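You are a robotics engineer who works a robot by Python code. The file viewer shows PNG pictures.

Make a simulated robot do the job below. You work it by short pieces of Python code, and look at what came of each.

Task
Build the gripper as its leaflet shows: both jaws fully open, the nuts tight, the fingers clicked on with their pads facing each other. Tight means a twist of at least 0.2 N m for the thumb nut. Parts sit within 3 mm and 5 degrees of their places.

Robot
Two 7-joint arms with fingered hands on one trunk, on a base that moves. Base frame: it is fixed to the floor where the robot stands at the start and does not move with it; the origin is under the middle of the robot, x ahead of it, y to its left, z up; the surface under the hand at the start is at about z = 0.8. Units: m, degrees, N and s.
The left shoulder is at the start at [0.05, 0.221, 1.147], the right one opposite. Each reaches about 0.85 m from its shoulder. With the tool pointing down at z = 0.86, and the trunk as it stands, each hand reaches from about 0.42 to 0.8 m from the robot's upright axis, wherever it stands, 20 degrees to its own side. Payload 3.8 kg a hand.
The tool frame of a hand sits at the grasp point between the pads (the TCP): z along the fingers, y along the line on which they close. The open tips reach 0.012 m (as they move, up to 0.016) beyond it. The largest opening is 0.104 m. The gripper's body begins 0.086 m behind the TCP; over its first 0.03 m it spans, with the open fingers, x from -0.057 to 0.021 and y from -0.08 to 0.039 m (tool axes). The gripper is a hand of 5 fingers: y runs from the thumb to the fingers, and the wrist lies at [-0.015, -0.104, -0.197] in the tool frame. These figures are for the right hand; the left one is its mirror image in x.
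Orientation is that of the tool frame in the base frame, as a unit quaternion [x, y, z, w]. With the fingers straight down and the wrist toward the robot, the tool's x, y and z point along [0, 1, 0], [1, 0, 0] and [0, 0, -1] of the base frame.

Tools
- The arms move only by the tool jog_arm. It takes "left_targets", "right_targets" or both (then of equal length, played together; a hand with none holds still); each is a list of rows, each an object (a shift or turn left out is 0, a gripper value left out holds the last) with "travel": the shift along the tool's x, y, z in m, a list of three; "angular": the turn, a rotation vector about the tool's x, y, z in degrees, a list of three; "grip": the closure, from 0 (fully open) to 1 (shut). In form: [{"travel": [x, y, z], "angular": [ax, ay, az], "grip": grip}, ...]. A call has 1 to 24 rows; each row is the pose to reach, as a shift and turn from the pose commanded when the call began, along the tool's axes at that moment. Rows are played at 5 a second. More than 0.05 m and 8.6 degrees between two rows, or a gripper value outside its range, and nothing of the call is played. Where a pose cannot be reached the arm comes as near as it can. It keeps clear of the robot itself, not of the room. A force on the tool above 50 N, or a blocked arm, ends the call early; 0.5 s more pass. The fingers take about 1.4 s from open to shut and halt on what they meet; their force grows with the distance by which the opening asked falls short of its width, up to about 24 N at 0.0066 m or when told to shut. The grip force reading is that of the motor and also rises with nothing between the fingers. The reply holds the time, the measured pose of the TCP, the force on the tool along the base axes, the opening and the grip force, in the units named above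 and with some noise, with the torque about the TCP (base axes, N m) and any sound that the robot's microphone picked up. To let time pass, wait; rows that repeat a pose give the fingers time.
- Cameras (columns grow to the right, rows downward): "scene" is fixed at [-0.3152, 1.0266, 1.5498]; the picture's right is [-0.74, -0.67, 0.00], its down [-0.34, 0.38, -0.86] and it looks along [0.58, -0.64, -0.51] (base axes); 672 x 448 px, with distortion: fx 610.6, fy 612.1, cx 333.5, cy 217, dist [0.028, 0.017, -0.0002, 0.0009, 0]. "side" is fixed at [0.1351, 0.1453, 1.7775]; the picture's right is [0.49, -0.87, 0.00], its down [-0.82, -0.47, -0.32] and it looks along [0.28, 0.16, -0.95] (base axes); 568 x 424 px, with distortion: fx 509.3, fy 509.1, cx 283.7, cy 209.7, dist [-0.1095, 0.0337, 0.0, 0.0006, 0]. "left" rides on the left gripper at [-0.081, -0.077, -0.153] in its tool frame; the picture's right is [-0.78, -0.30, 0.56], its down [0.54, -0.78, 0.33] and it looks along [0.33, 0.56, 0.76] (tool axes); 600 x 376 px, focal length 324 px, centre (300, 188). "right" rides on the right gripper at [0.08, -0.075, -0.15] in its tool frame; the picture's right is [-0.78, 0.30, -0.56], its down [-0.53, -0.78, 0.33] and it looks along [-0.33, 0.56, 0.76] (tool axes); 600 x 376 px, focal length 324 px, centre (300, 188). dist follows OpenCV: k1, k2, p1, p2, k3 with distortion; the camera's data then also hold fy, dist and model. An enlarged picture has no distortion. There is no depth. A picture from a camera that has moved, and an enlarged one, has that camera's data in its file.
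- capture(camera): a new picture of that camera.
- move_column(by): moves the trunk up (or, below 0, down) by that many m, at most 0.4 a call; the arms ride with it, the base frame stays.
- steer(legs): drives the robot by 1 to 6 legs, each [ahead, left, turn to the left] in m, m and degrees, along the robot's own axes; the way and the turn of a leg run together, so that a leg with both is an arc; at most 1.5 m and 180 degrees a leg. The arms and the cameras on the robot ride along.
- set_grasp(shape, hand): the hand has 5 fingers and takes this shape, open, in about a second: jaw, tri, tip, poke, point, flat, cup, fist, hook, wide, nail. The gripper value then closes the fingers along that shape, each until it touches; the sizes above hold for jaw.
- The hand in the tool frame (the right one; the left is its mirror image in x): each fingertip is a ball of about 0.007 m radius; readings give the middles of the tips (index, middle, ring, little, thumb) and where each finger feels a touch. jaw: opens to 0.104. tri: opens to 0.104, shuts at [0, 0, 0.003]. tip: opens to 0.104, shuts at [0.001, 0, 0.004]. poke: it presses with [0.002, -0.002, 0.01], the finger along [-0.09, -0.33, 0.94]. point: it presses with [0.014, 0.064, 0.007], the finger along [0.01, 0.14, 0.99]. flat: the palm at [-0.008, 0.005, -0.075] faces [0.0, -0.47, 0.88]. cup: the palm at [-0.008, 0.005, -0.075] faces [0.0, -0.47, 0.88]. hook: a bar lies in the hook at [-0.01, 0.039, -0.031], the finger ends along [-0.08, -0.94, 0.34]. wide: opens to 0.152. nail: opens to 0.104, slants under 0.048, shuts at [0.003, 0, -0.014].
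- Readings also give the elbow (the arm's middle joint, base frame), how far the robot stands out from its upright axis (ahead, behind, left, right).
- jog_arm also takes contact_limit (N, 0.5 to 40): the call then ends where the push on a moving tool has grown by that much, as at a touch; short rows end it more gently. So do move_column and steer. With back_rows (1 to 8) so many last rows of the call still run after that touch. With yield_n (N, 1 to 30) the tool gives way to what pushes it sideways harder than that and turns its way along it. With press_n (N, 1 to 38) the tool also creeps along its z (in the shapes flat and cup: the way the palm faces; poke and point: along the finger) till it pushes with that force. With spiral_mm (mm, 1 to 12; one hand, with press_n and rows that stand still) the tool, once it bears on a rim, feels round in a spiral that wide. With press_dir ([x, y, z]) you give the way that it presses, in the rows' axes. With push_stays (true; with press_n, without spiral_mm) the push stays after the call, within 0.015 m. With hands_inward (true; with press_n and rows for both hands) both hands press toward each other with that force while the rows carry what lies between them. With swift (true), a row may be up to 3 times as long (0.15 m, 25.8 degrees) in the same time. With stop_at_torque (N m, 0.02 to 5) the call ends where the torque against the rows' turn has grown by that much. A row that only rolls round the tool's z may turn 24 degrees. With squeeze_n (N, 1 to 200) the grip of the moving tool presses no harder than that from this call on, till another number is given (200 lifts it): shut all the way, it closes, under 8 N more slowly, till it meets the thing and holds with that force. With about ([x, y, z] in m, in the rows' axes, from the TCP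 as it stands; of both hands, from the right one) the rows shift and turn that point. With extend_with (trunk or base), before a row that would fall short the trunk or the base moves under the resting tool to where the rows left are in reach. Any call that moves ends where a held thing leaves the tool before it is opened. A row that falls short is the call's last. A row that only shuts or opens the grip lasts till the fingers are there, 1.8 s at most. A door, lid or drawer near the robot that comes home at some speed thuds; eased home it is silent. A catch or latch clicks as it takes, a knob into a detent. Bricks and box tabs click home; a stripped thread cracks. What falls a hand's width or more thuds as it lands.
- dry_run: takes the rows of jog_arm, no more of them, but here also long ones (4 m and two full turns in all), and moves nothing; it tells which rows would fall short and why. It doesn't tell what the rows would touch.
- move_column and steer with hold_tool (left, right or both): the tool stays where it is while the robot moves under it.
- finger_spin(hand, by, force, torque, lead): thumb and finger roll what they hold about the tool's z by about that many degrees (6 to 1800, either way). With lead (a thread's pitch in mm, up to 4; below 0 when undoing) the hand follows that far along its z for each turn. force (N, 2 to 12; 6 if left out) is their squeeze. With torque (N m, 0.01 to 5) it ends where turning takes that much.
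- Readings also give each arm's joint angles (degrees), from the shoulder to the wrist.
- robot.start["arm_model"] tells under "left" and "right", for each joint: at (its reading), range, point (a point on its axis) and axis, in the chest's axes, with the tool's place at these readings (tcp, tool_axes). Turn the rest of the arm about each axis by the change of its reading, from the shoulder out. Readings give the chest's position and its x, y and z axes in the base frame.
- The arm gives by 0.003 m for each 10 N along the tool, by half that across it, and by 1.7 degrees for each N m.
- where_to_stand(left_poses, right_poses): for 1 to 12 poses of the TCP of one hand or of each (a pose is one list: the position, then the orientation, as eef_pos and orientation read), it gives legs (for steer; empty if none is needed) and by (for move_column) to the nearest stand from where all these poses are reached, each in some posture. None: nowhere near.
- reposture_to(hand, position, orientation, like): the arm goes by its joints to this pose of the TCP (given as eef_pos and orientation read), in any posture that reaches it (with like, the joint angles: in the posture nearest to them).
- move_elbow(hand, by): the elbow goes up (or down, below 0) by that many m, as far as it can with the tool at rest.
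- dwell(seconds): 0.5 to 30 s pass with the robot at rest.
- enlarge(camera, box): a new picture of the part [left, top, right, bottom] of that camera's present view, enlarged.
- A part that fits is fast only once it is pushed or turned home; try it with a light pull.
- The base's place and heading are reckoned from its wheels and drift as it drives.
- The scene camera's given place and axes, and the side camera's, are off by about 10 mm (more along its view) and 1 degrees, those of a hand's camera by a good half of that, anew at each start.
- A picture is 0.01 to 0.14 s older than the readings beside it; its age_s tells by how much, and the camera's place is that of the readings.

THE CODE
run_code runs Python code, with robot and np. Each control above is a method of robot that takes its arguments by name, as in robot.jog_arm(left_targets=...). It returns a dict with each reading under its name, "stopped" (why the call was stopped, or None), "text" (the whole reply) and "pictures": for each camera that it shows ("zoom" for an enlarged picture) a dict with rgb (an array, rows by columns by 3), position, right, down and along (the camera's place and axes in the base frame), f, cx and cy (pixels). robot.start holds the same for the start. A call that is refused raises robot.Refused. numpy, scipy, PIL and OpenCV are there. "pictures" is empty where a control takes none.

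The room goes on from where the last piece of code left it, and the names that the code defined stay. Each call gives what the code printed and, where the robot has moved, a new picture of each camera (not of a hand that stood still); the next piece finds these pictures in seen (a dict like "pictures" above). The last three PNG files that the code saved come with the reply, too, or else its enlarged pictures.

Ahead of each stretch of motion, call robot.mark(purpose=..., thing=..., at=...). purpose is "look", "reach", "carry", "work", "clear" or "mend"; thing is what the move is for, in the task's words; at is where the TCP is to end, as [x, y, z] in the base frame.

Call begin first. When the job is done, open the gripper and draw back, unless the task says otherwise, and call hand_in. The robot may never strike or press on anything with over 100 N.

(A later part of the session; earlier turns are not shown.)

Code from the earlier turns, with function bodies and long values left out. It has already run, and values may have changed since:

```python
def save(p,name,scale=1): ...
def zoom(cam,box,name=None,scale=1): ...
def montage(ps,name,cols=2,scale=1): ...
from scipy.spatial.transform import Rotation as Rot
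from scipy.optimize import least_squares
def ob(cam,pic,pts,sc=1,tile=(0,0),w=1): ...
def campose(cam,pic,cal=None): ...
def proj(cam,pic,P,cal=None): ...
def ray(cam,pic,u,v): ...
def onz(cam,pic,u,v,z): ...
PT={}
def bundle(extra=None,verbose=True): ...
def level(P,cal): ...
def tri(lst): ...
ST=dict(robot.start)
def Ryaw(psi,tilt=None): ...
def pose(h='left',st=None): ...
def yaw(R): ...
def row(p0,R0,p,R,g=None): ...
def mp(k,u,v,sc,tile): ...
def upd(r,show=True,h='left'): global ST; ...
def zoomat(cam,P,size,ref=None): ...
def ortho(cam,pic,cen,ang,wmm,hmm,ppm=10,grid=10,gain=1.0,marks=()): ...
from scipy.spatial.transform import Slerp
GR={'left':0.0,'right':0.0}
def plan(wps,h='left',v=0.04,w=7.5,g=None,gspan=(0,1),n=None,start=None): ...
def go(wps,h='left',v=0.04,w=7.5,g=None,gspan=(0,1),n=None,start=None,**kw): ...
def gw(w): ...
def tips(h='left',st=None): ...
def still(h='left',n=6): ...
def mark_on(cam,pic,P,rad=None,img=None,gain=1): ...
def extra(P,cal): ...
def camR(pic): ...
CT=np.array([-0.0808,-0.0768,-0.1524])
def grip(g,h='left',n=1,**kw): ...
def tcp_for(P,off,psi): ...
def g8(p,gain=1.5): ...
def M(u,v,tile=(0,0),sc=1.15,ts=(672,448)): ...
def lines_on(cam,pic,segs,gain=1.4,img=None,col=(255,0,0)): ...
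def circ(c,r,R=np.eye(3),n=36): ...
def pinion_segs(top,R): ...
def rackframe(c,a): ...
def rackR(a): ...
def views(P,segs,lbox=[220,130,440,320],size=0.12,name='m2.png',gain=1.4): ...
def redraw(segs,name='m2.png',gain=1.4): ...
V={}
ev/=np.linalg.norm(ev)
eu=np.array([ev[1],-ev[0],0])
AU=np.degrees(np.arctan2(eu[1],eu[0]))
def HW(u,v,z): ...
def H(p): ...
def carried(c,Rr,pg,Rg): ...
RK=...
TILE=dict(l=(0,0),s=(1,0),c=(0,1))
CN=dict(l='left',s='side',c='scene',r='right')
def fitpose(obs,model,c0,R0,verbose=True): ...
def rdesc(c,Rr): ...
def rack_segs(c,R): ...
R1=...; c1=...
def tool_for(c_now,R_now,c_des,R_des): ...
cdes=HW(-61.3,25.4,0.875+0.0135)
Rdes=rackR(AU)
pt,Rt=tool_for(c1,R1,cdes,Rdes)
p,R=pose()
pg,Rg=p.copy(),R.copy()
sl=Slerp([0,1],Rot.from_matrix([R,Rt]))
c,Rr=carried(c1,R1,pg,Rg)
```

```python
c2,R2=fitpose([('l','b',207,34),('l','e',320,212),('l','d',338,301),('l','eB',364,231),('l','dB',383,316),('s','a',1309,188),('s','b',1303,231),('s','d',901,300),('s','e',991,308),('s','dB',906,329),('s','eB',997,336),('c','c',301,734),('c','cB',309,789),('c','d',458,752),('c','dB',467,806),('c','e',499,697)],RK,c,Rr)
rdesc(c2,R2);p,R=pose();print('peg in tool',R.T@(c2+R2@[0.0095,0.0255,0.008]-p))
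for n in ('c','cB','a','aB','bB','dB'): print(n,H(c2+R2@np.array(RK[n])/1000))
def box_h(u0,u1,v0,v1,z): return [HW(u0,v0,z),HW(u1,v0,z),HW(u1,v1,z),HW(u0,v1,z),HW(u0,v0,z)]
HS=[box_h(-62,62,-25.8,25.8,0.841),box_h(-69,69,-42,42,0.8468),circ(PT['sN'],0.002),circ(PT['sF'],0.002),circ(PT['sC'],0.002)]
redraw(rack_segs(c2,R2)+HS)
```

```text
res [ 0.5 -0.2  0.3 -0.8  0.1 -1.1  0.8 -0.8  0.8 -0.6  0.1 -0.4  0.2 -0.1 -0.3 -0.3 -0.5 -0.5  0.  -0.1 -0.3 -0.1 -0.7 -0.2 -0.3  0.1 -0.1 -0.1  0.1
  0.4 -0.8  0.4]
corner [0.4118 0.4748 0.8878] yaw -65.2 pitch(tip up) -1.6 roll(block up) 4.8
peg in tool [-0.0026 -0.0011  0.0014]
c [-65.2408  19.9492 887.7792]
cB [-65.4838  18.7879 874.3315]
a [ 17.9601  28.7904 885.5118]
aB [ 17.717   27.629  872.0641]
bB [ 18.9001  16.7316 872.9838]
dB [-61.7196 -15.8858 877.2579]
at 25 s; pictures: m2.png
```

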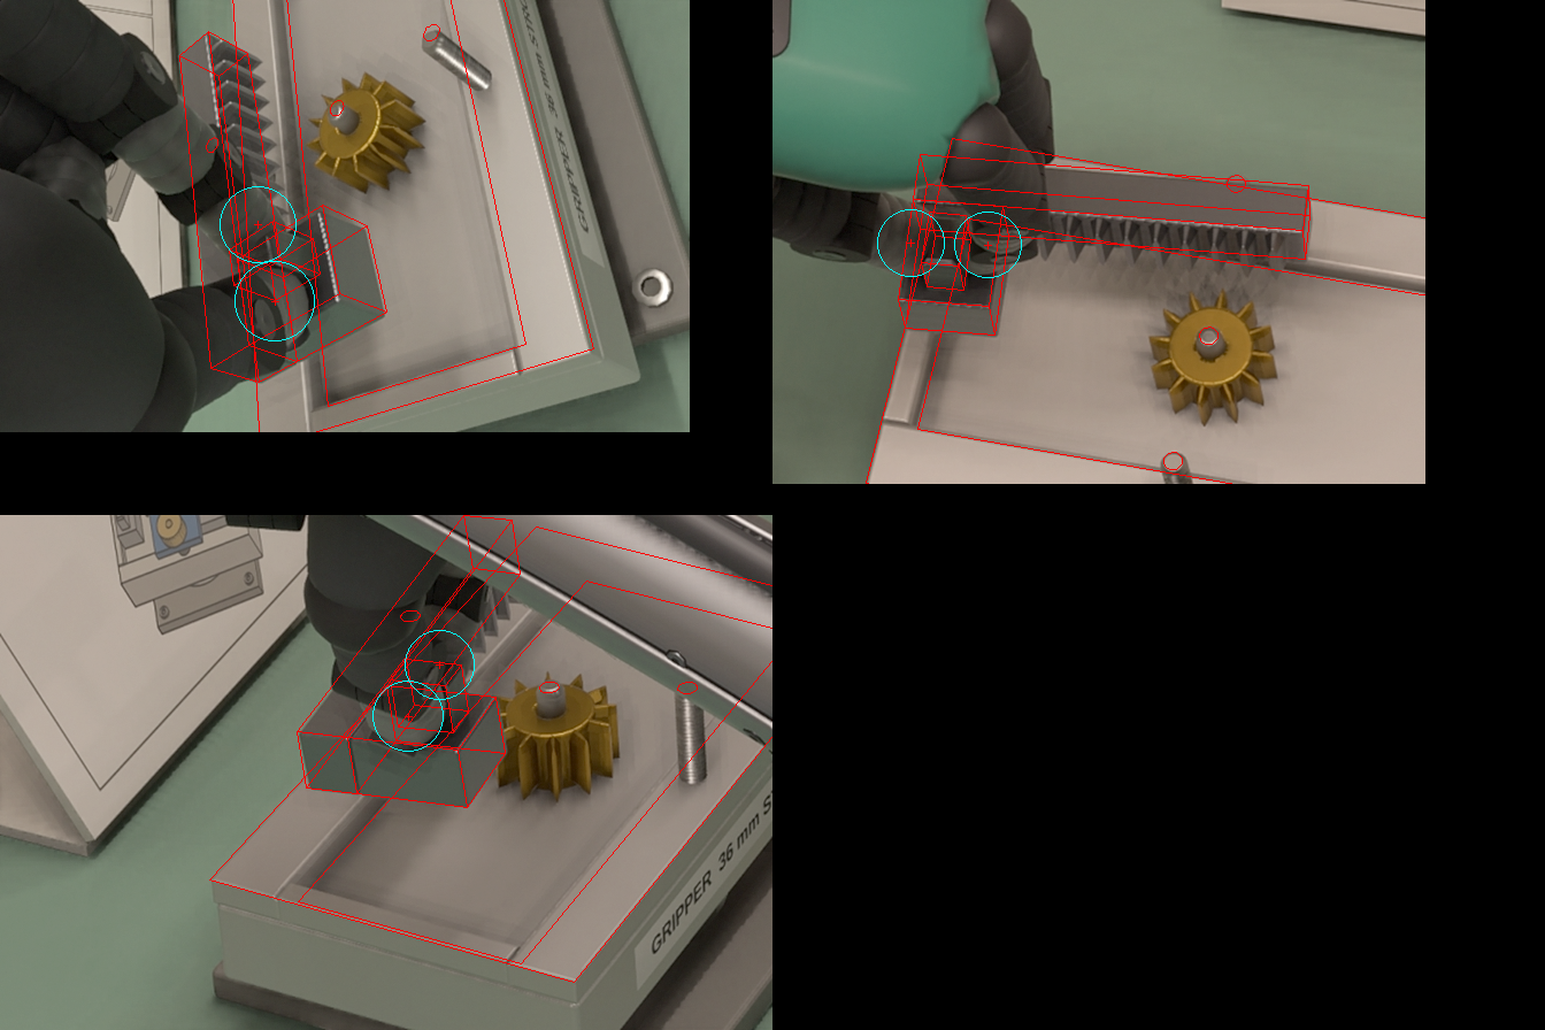

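```python
cdes=HW(-61.0,25.4,0.857+0.0135)
Rdes=Rot.from_rotvec(eu*np.radians(1.0)).as_matrix()@rackR(AU);rdesc(cdes,Rdes)
pt,Rt=tool_for(c2,R2,cdes,Rdes);print(pt,yaw(Rt),Rt[:,2])
p,R=pose();pg,Rg=p.copy(),R.copy()
r=go([(pt+[0,0,0.010],Rt),(pt,Rt)],v=0.007,w=3.5)
c,Rr=carried(c2,R2,pg,Rg)
def look3(P,lbox,ss=0.115,cs=0.08,Pc=None,gain=1.7,segs=None):
    V['l']=zoom('left',lbox);V['s']=zoomat('side',P,ss);V['c']=zoomat('scene',P if Pc is None else Pc,cs)
    montage([g8(V[k],gain) if segs is None else lines_on(CN[k],V[k],segs,gain) for k in 'lsc'],'m2.png',2,1.15)
look3(HW(-25,10,0.87),[262,165,400,300],Pc=HW(-45,10,0.86))
```

```text
corner [0.4184 0.4725 0.8705] yaw -71.3 pitch(tip up) -0.0 roll(block up) -1.0
[0.3995 0.4555 0.8801] -67.39910958760446 [ 0.2309 -0.0944 -0.9684]
t 26.6 stop: None | p [0.4007 0.4535 0.8834] yaw -67.7 tilt [ 0.2341 -0.0936] | F [-0.2, -0.8, -1.2] T [0.05, 0.05, -0.02] | w 0.003 g 20.1
   > left_touch: [[-0.0015, 0.0042, 0.0026], -, -, -, [-0.0026, -0.0037, 0.0029]]
   > left joints allow a turn about the tool's z of: [120.0, -160.0]
at 27 s; pictures: scene, left, side, m2.png
```

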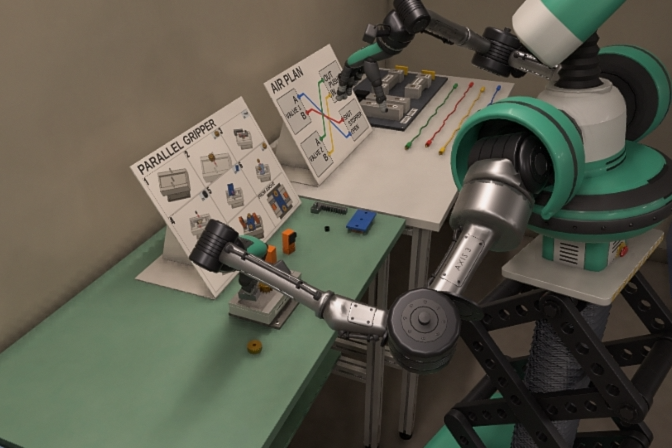

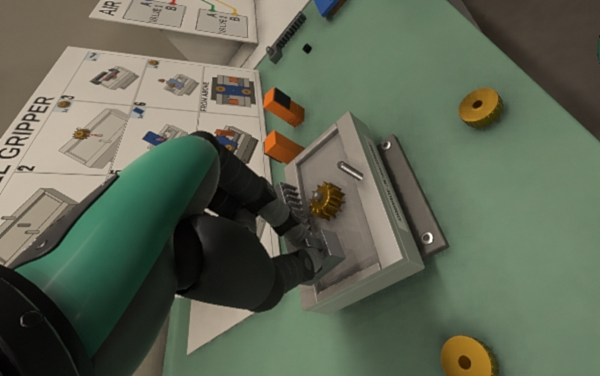

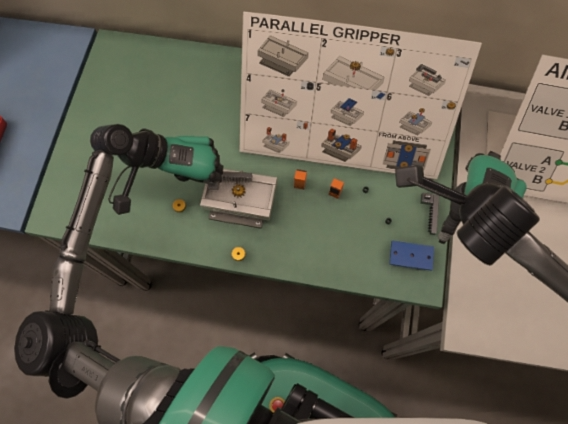

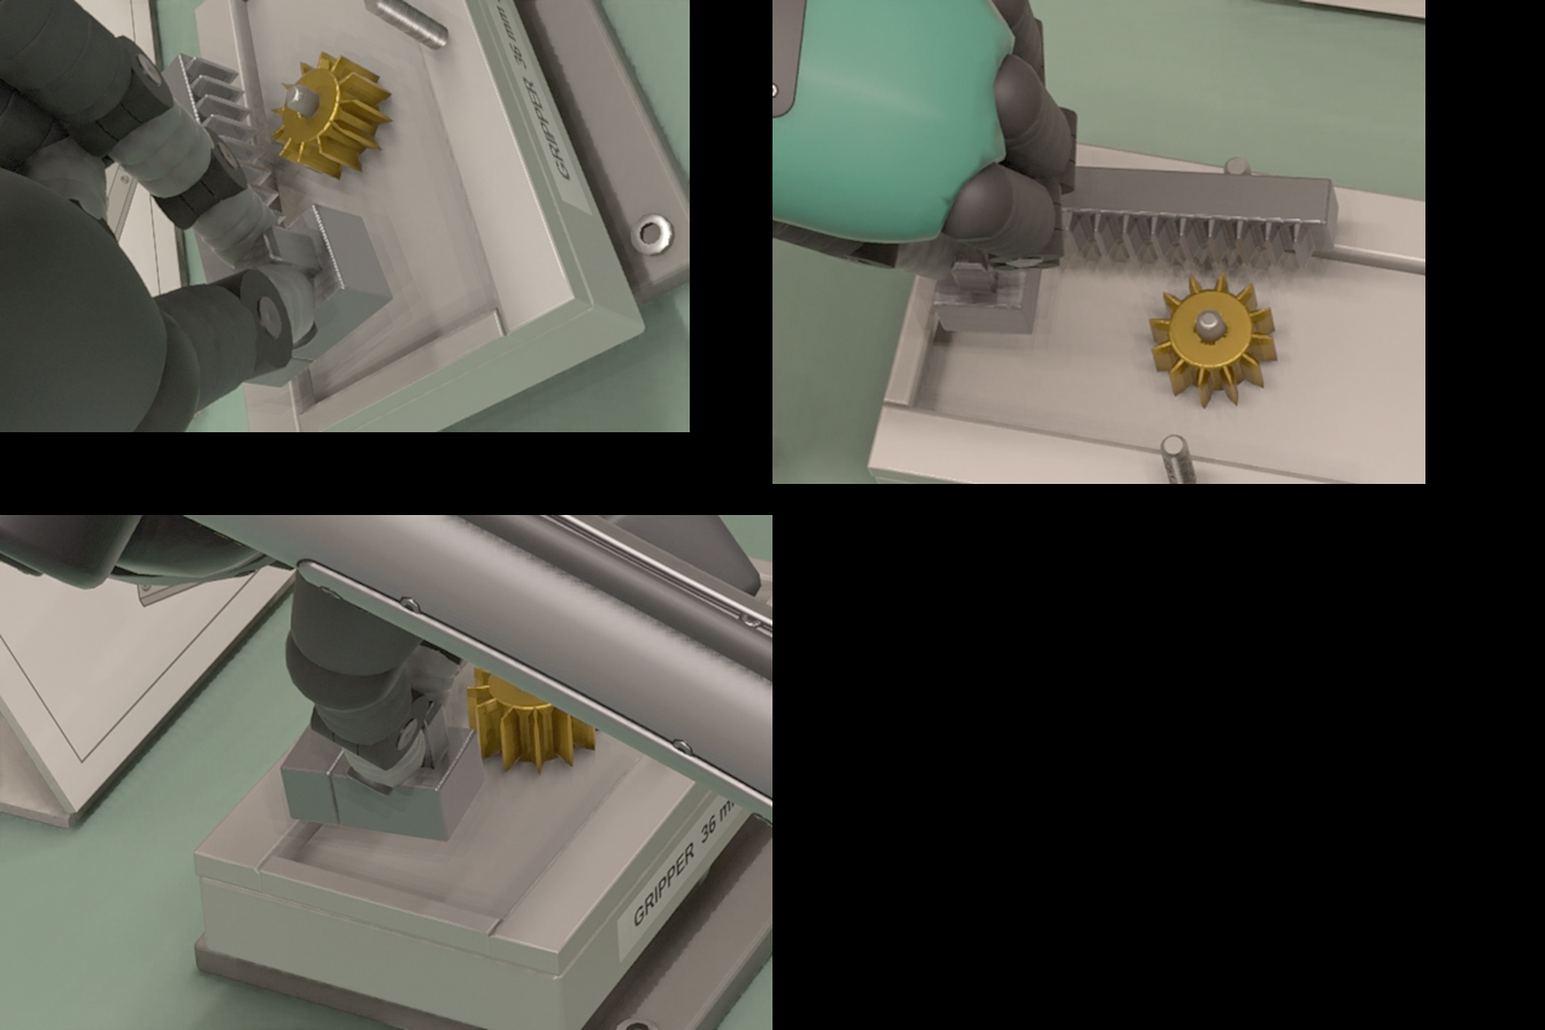

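```python
c3,R3=fitpose([('l','b',184,53),('l','e',315,205),('l','d',342,288),('l','eB',361,217),('l','dB',391,297),('s','a',1331,179),('s','b',1327,222),('s','d',934,302),('s','e',1022,306),('s','dB',944,329),('s','eB',1032,333),('c','c',282,766),('c','cB',291,818),('c','d',440,789),('c','dB',447,840),('c','e',475,730)],RK,c,Rr)
rdesc(c3,R3);p,R=pose();print('peg in tool',R.T@(c3+R3@[0.0095,0.0255,0.008]-p))
for n in ('c','cB','a','aB','bB','dB'): print(n,H(c3+R3@np.array(RK[n])/1000))
redraw(rack_segs(c3,R3)+HS)
print(ST['left_fingertips'],ST['left_joint angles'],ST['left_elbow'],ST['chest position'])
pic=V['l'];print(pic['position']-R@CT)
```

```text
res [-0.  -0.   0.1 -0.5  0.3 -0.6  0.7 -0.2  0.7 -0.   0.6 -0.3  0.2  0.  -0.1 -0.2 -0.4 -0.   0.   0.  -0.3  0.2 -0.6 -0.1 -0.4 -0.  -0.6 -0.2  0.2
  0.2 -0.2 -0.1]
corner [0.4169 0.4725 0.8691] yaw -65.2 pitch(tip up) 2.5 roll(block up) 3.5
peg in tool [-0.003  -0.002   0.0036]
c [-61.4805  24.0329 869.0874]
cB [-60.805   23.2732 855.6257]
a [ 21.6639  32.9339 872.7576]
aB [ 22.3394  32.1742 859.296 ]
bB [ 23.4787  21.2541 859.9694]
dB [-57.1799 -11.4725 857.7683]
[[-0.0018, 0.0073, 0.0036], [0.0087, -0.003, -0.0574], [0.0252, -0.0037, -0.0647], [0.037, -0.0058, -0.0718], [-0.0024, -0.0096, 0.0027]] [-14.8, 57.7, 35.6, 96.4, 105.9, -82.3, -81.6] [0.0174, 0.4773, 1.01] [0.0103, -0.0005, 1.1528]
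[0.4004 0.4534 0.8822]
at 27 s; pictures: m2.png
```

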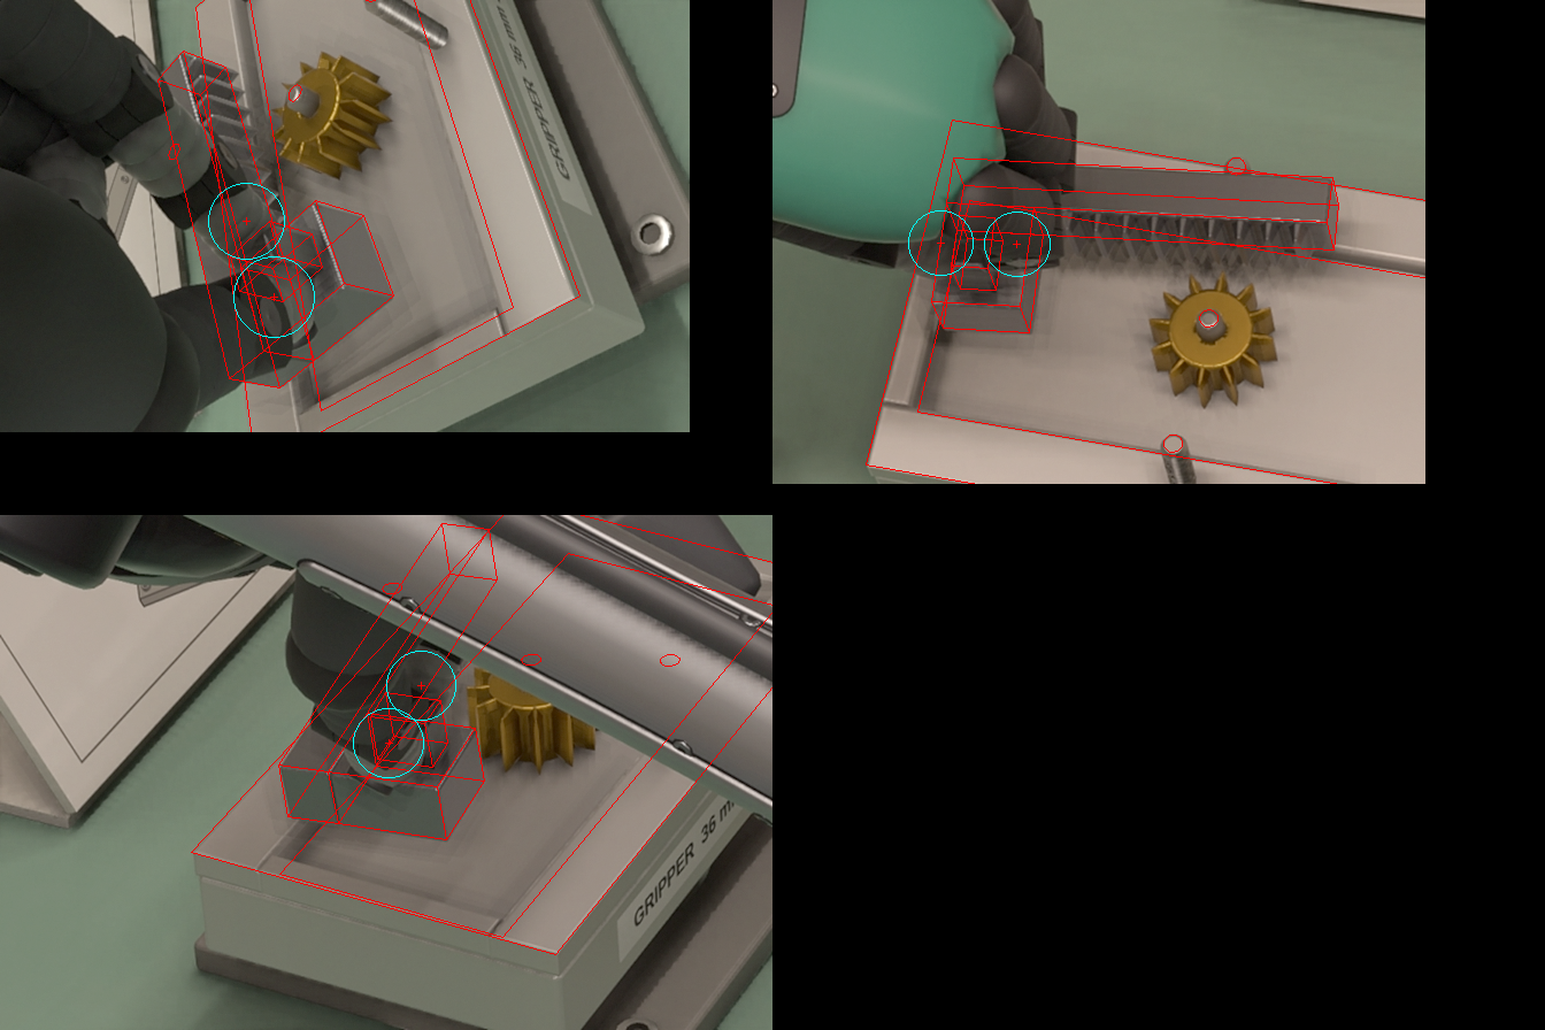

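```python
_p,_R=pose('left',robot.start);_pic=robot.start['pictures']['left'];CT=_R.T@(_pic['position']-_p);RC=_R.T@camR(_pic)
def refresh():
    pic=robot.capture(camera='left')['pictures']['left'];R=camR(pic)@RC.T;p=pic['position']-R@CT
    old=np.array(ST['left_eef_pos'])
    ST['left_eef_pos']=list(p);ST['left_orientation']=list(Rot.from_matrix(R).as_quat());return (p-old)*1000
print(refresh())
cdes=HW(-61.0,25.2,0.8555+0.0135)
Rdes=Rot.from_rotvec(-eu*np.radians(1.0)).as_matrix()@Rot.from_rotvec(-ev*np.radians(0.7)).as_matrix()@rackR(AU-0.5);rdesc(cdes,Rdes)
pt,Rt=tool_for(c3,R3,cdes,Rdes);print(pt,yaw(Rt),Rt[:,2])
p,R=pose();pg,Rg=p.copy(),R.copy()
r=go([(pt,Rt)],v=0.007,w=3.5);print(refresh(),r['left_fingertips'])
c,Rr=carried(c3,R3,pg,Rg)
look3(HW(-25,10,0.87),[262,165,400,300],Pc=HW(-45,10,0.86))
```

```text
[-0.3837 -0.6335 -0.6308]
corner [0.4182 0.4724 0.869 ] yaw -71.8 pitch(tip up) 0.7 roll(block up) 1.0
[0.399  0.4542 0.8813] -74.69489618066672 [ 0.2544 -0.0797 -0.9638]
t 27.8 stop: None | p [0.3996 0.4549 0.8807] yaw -74.5 tilt [ 0.2578 -0.0788] | F [-0.4, 0.5, -0.9] T [0.06, 0.06, 0.0] | w 0.0032 g 19.9
   > left_touch: [[-0.0023, 0.0043, 0.0033], -, -, -, [-0.002, -0.0038, 0.0043]]
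   > left joints allow a turn about the tool's z of: [110.0, -170.0]
[ 0.5709 -0.1856 -0.8329] [[-0.0016, 0.0084, 0.0032], [0.0087, -0.003, -0.0574], [0.0252, -0.0037, -0.0647], [0.037, -0.0058, -0.0718], [-0.0032, -0.0091, 0.0026]]
at 28 s; pictures: scene, left, side, m2.png
```

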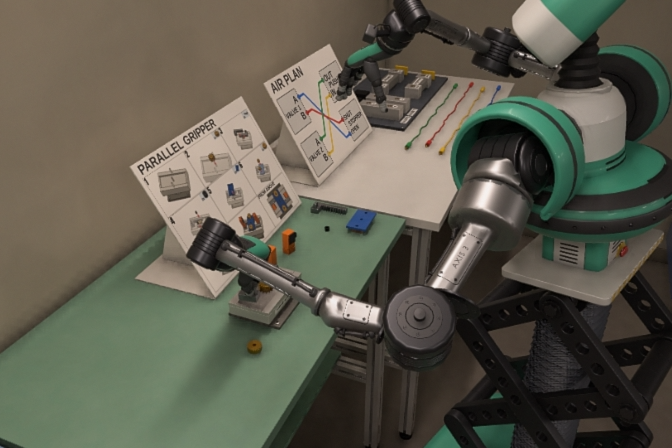

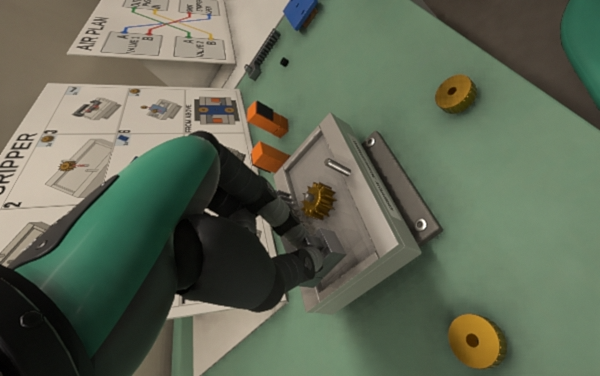

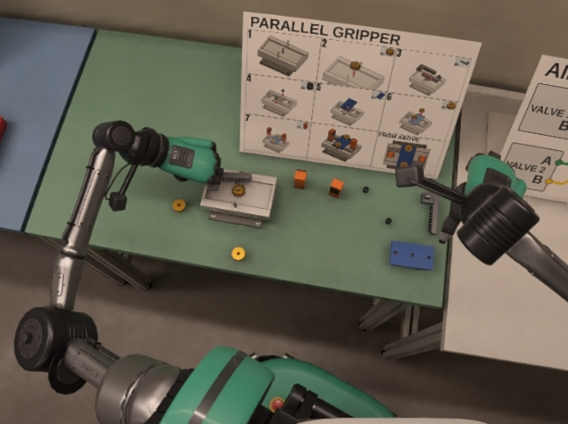

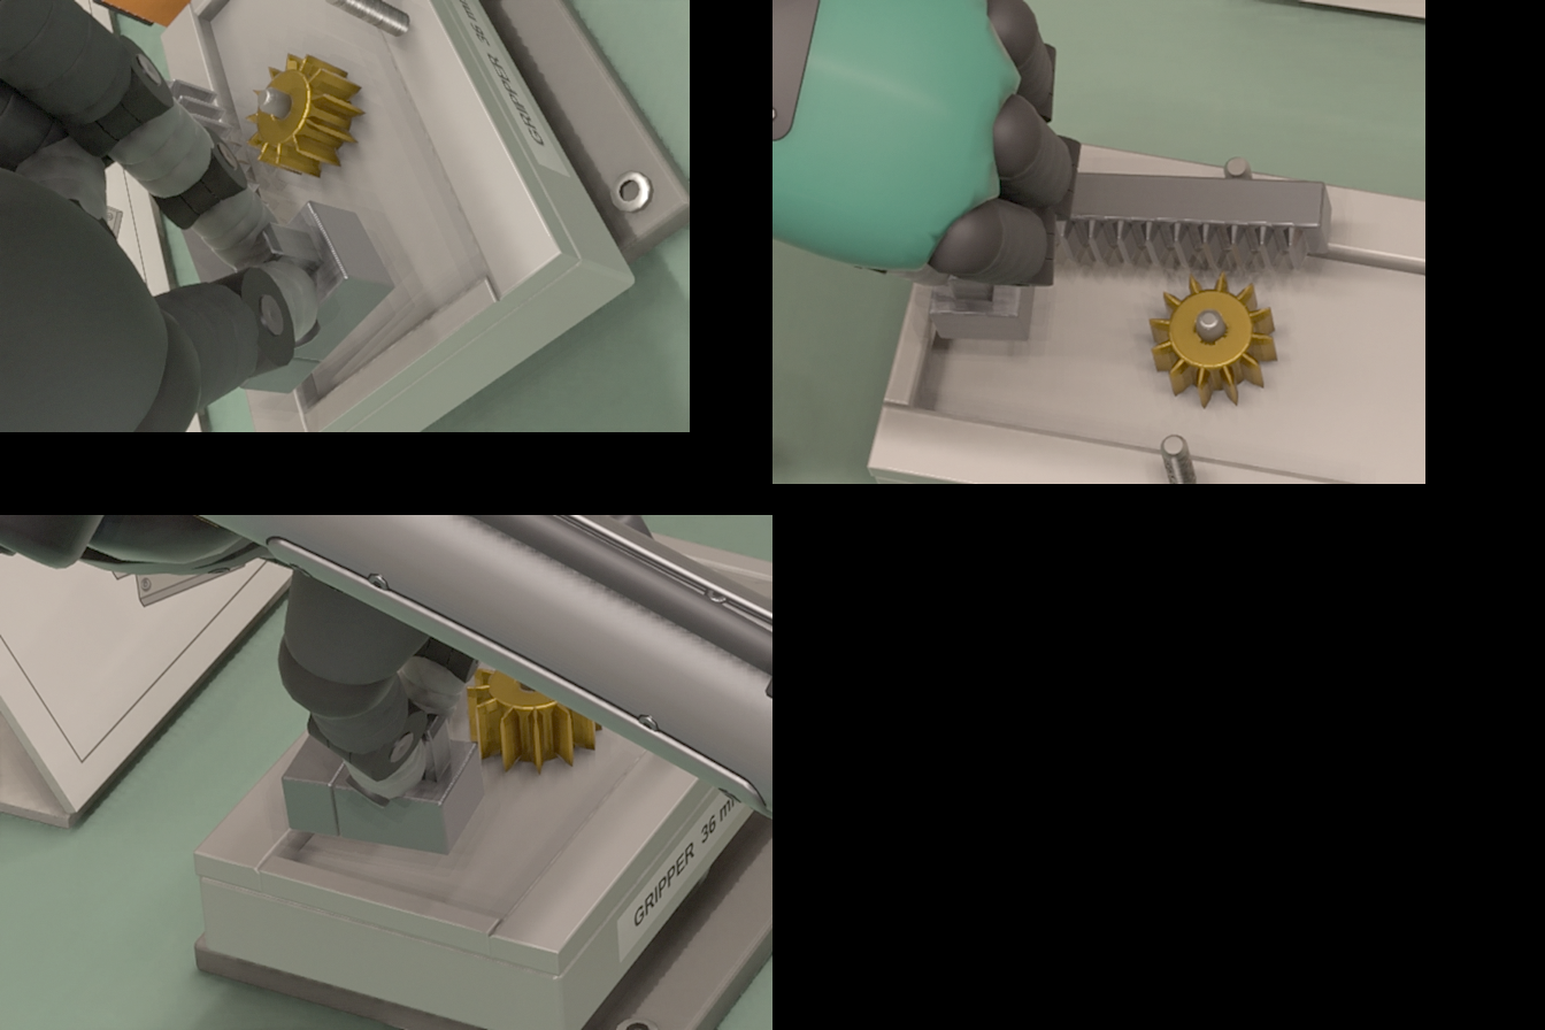

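```python
c4,R4=fitpose([('l','e',309,202),('l','d',350,278),('l','eB',355,213),('l','dB',395,286),('s','a',1324,182),('s','b',1321,224),('s','d',931,309),('s','e',1019,312),('s','dB',939,337),('s','eB',1028,339),('c','c',282,779),('c','cB',289,830),('c','d',442,803),('c','dB',447,853),('c','e',476,743)],RK,c3,R3)
rdesc(c4,R4);p,R=pose();print('peg in tool',R.T@(c4+R4@[0.0095,0.0255,0.008]-p))
for n in ('c','cB','a','aB','bB','dB'): print(n,H(c4+R4@np.array(RK[n])/1000))
T=tips()[[0,4]];print('tips in rack frame',(T-c4)@R4*1000)
V['l']=zoom('left',[272,222,347,280]);save(lines_on('left',V['l'],rack_segs(c4,R4),1.9),'m3.png',1.6)
V['c']=zoomat('scene',HW(-52,5,0.875),0.05);save(g8(V['c'],1.9),'m2.png',1.6)
```

```text
res [ 0.4 -2.1 -0.2 -2.2  1.  -2.   0.9 -1.9  0.6 -0.5  0.1  0.1 -0.5 -0.2 -0.7 -0.   0.2 -0.5 -0.3 -0.1 -0.6 -0.2 -0.2  0.  -0.7 -0.1  0.2  0.5 -0.3
  0.2]
corner [0.4157 0.4737 0.8673] yaw -64.6 pitch(tip up) 2.5 roll(block up) 2.2
peg in tool [-0.0038 -0.0014  0.0023]
c [-63.039   23.2492 867.2546]
cB [-62.3875  22.8092 853.7775]
a [ 20.0103  32.9872 870.9515]
aB [ 20.6618  32.5472 857.4744]
bB [ 21.9236  21.6278 857.8919]
dB [-58.3728 -11.9344 855.1058]
tips in rack frame [[19.545  24.8233  8.6534]
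 [ 2.0846 23.5082  7.0482]]
at 28 s; pictures: m3.png, m2.png
```

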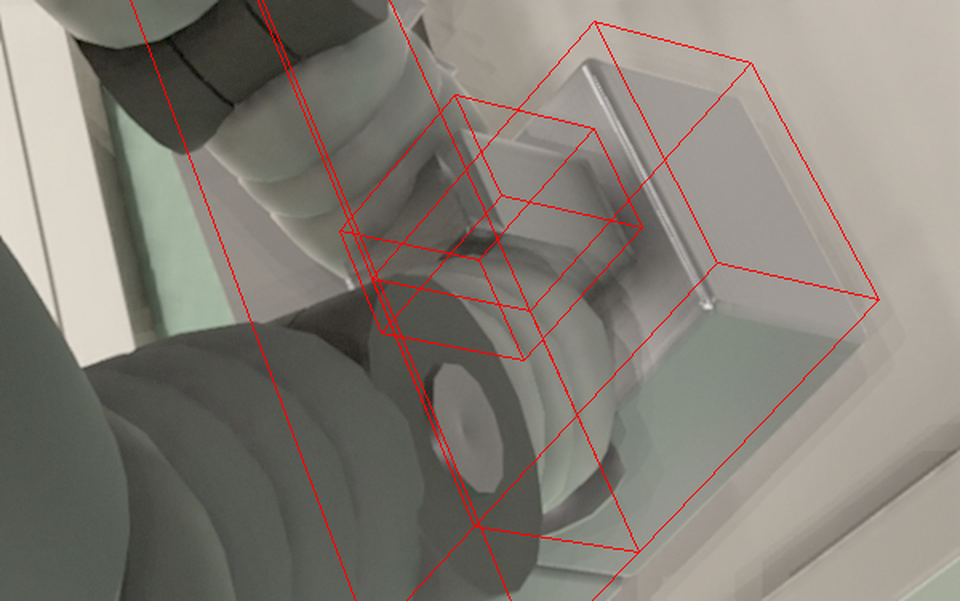

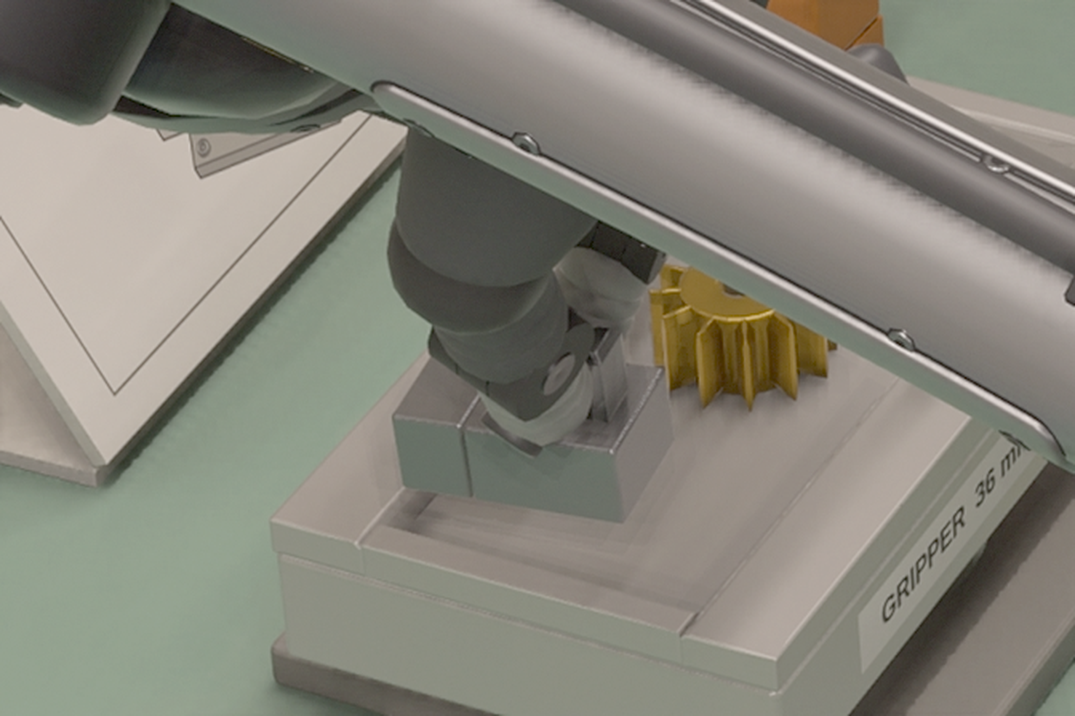

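```python
refresh();p,R=pose();pg,Rg=p.copy(),R.copy()
robot.mark(purpose='work',thing='first rack',at=list(p+[0,0,-0.013]))
r=go([(p+eu*0.0022+ev*0.0012+[0,0,-0.005],R)],v=0.003,contact_limit=4)
r=grip(1.0,squeeze_n=9);print(refresh(),r['left_fingertips'])
look3(HW(-25,10,0.87),[262,165,400,300],Pc=HW(-45,10,0.86))
```

```text
t 29.1 stop: None | p [0.401  0.4525 0.8736] yaw -74.2 tilt [ 0.2557 -0.0766] | F [0.0, -0.3, -1.6] T [0.03, 0.03, -0.01] | w 0.0024 g 20.2
   > left_touch: [[-0.0013, 0.0039, 0.0029], -, -, -, [-0.0016, -0.004, 0.0042]]
   > left joints allow a turn about the tool's z of: [110.0, -170.0]
t 29.7 stop: None | p [0.401  0.4526 0.8736] yaw -74.2 tilt [ 0.2557 -0.0766] | F [0.2, 0.2, -1.7] T [0.04, 0.03, 0.01] | w 0.0017 g 10.7
   > left_touch: [[-0.001, 0.0038, 0.0032], -, -, -, [-0.0005, -0.0035, 0.0044]]
   > left joints allow a turn about the tool's z of: [110.0, -170.0]
[-0.2852 -1.6622  2.058 ] [[-0.0016, 0.0084, 0.0032], [0.0087, -0.003, -0.0574], [0.0252, -0.0037, -0.0647], [0.037, -0.0058, -0.0718], [-0.0016, -0.0092, 0.0032]]
at 30 s; pictures: scene, left, side, m2.png
```

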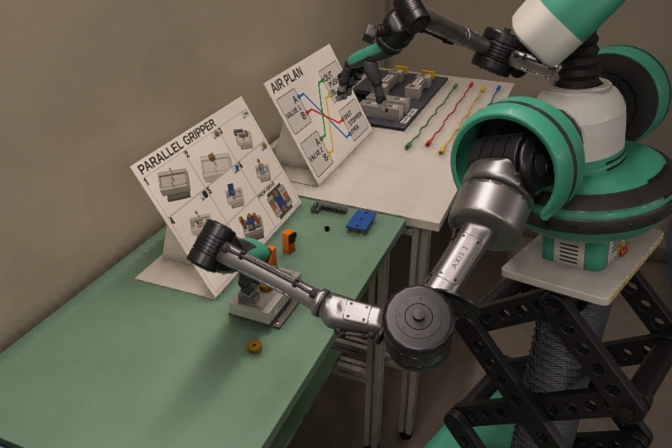

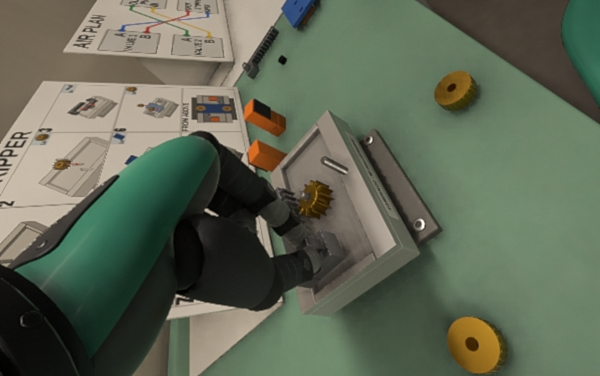

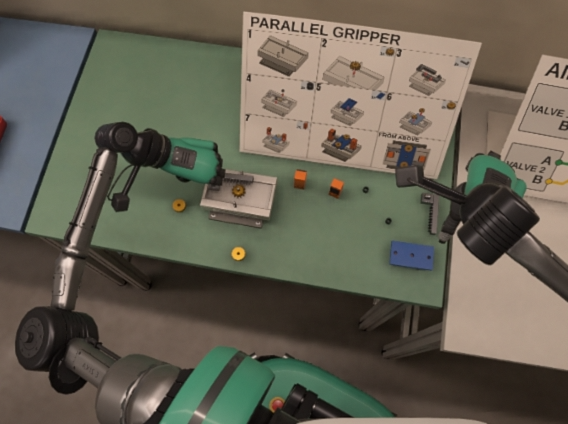

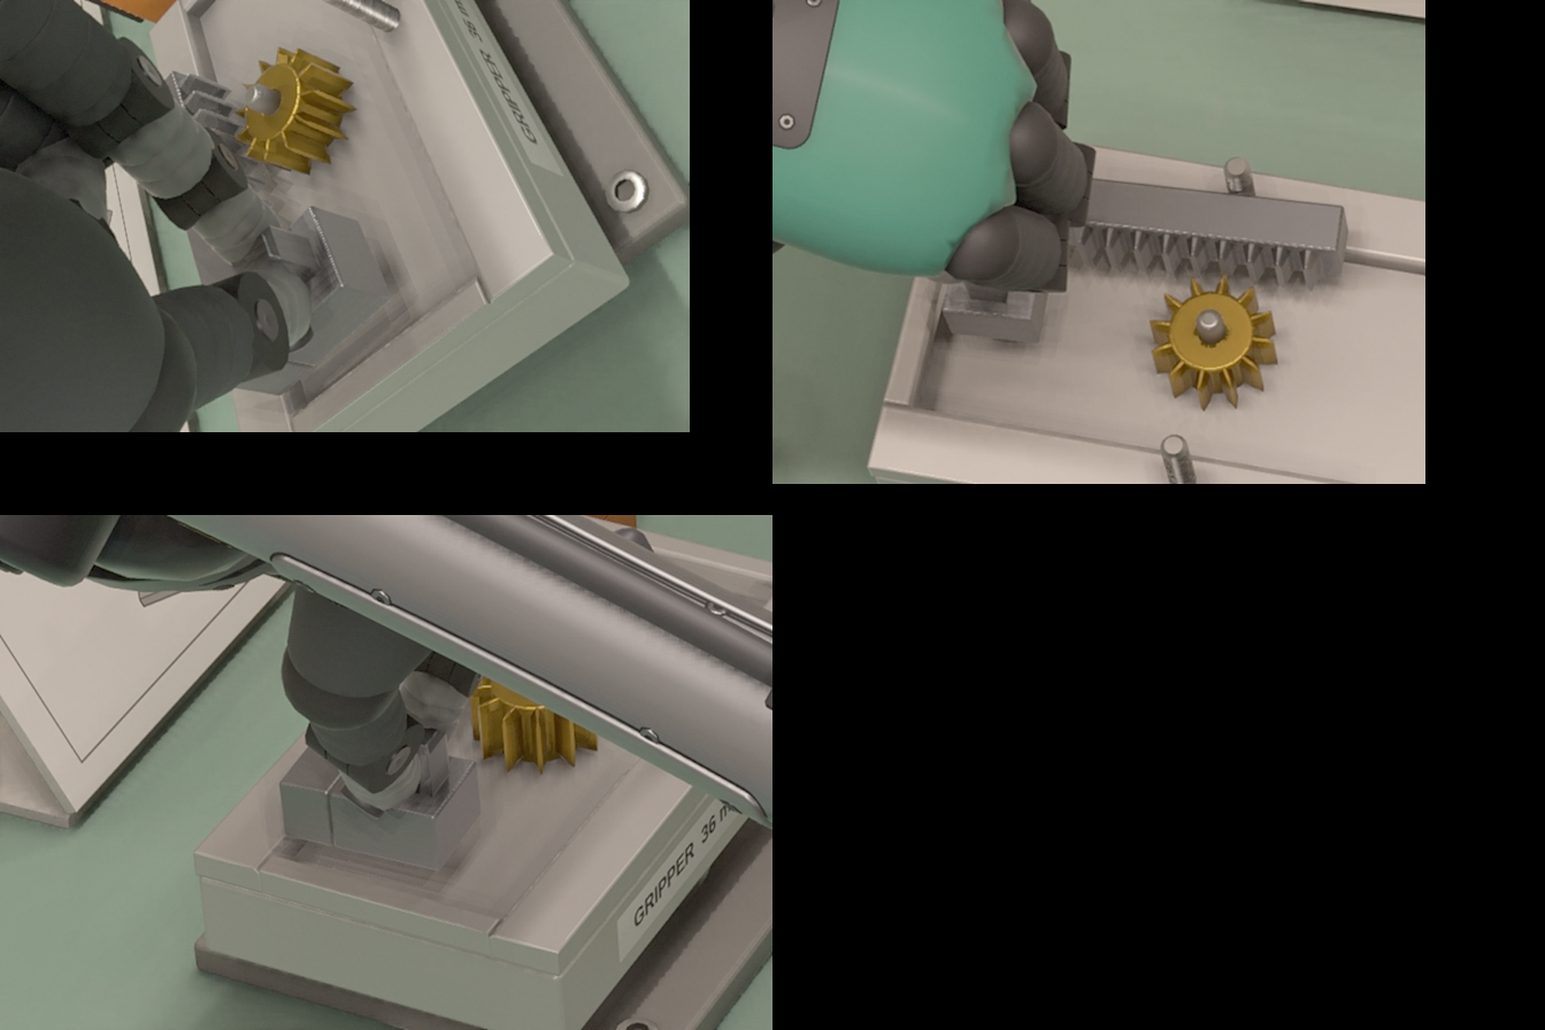

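```python
c5,R5=fitpose([('s','a',1342,207),('s','b',1337,249),('s','d',943,311),('s','e',1031,318),('s','dB',952,334),('s','eB',1039,341),('c','c',280,784),('c','cB',285,835),('c','d',434,816),('c','dB',439,868),('c','e',476,759)],RK,c4,R4)
rdesc(c5,R5)
for n in ('c','cB','a','aB','bB','dB'): print(n,H(c5+R5@np.array(RK[n])/1000))
redraw(rack_segs(c5,R5)+HS)
o=ortho('side',V['s'],HW(-10,8,0.8545),AU,110,70,11,5,1.7);save(o,'m3.png')
```

```text
res [ 0.8 -0.6  0.2  0.1  0.  -0.5 -0.4  0.  -0.  -0.1 -0.3  0.4 -0.1 -0.4  0.2  0.   0.1 -0.   0.5  0.3 -0.1  0.3]
corner [0.4193 0.471  0.8628] yaw -67.9 pitch(tip up) 0.8 roll(block up) 0.7
c [-59.3043  25.8041 862.8267]
cB [-59.1124  25.6408 849.3291]
a [ 24.2381  30.8142 863.9535]
aB [ 24.4299  30.6509 850.4558]
bB [ 25.0864  19.6715 850.5979]
dB [-57.0235  -9.2938 849.7813]
at 30 s; pictures: m2.png, m3.png
```

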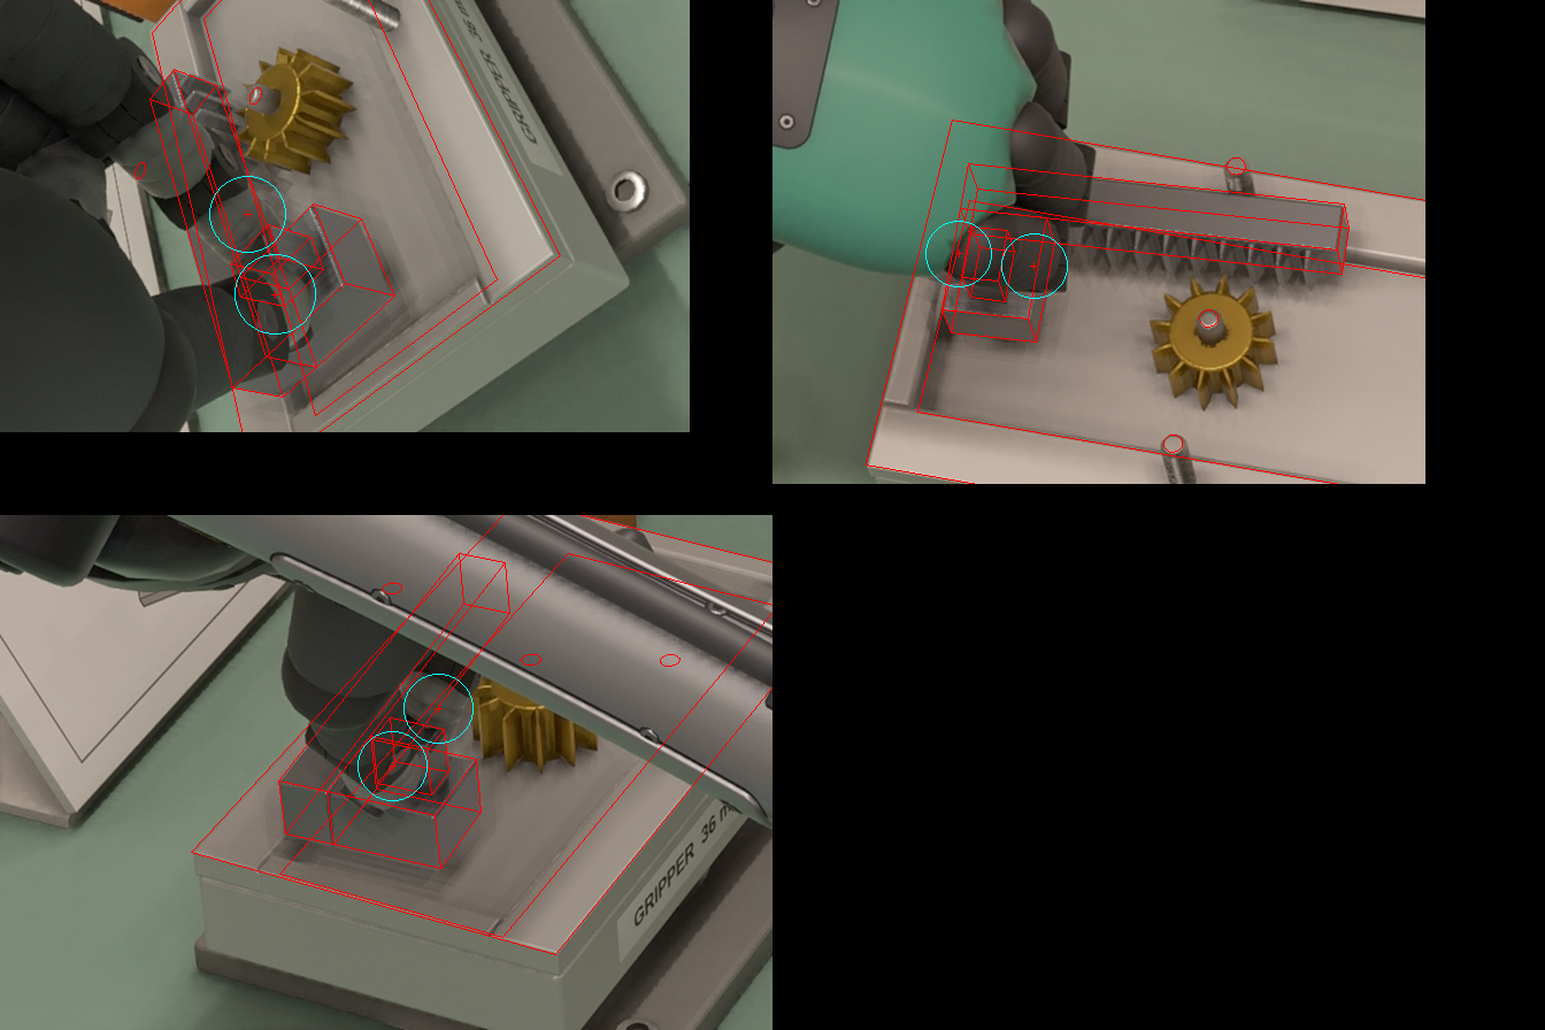

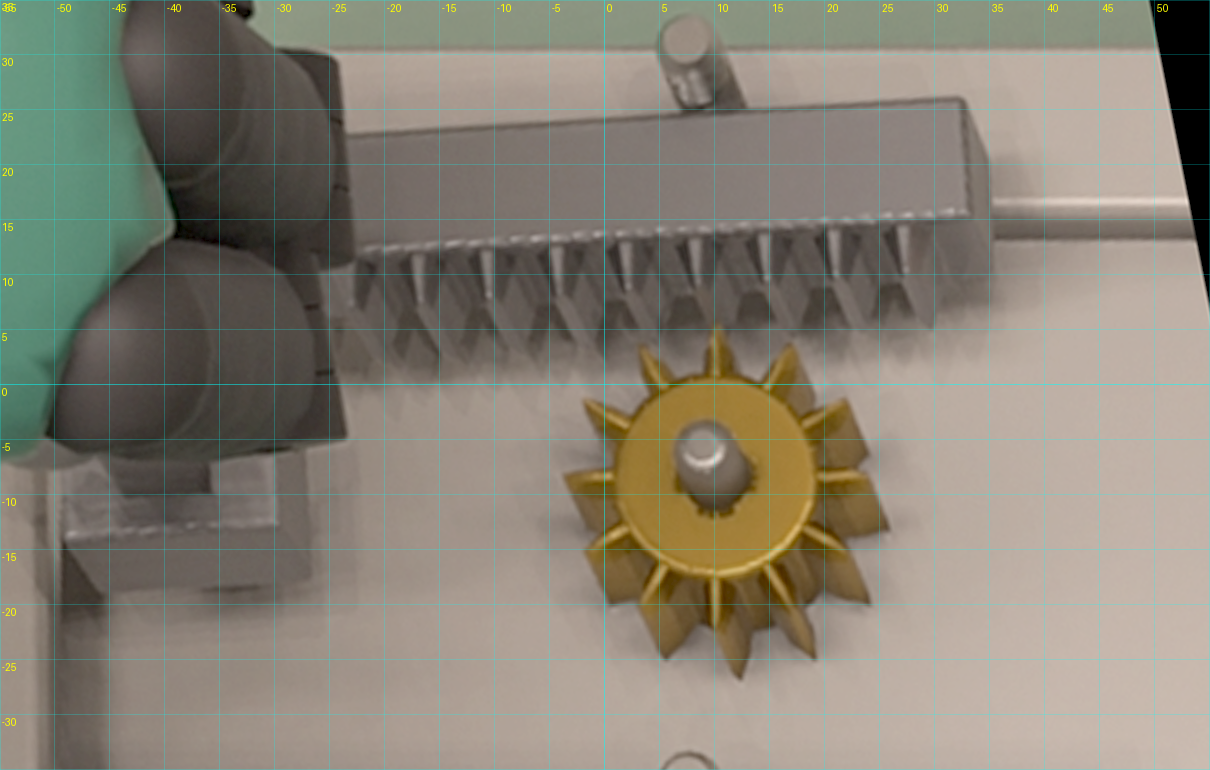

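```python
def rel(d=(0,0,0),rot=(0,0,0),n=2,h='left',g=None,**kw):
    """shift d (base, m) and turn rot (base rotvec, deg) from the commanded pose"""
    p,R=pose(h);rows=[]
    for k in range(1,n+1):
        t=k/n;r=dict(travel=[float(x) for x in R.T@np.array(d,float)*t],angular=[float(x) for x in R.T@np.array(rot,float)*t])
        if g is not None: r['grip']=float(GR[h]+(g-GR[h])*t)
        rows.append(r)
    r=robot.jog_arm(**{h+'_targets':rows},**kw)
    if g is not None: GR[h]=g
    return upd(r,h=h)
r=rel(-eu*0.0023-ev*0.0008,(0,0,-2),n=3);print(r['left_fingertips'])
look3(HW(-25,10,0.87),[262,165,400,300],Pc=HW(-45,10,0.86))
o=ortho('side',V['s'],HW(-10,8,0.8545),AU,110,70,11,5,1.7);save(o,'m3.png')
```

```text
t 30.8 stop: None | p [0.3997 0.4556 0.875 ] yaw -76.2 tilt [ 0.2527 -0.0852] | F [0.3, 0.6, -1.5] T [0.03, 0.05, 0.0] | w 0.003 g 8.9
   > left_touch: [[-0.0009, 0.0042, 0.0034], -, -, -, [-0.0004, -0.005, 0.004]]
   > left joints allow a turn about the tool's z of: [110.0, -170.0]
[[-0.0016, 0.0084, 0.0032], [0.0087, -0.003, -0.0574], [0.0252, -0.0037, -0.0647], [0.037, -0.0058, -0.0718], [-0.0002, -0.0097, 0.0028]]
at 31 s; pictures: scene, side, m2.png, m3.png
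```

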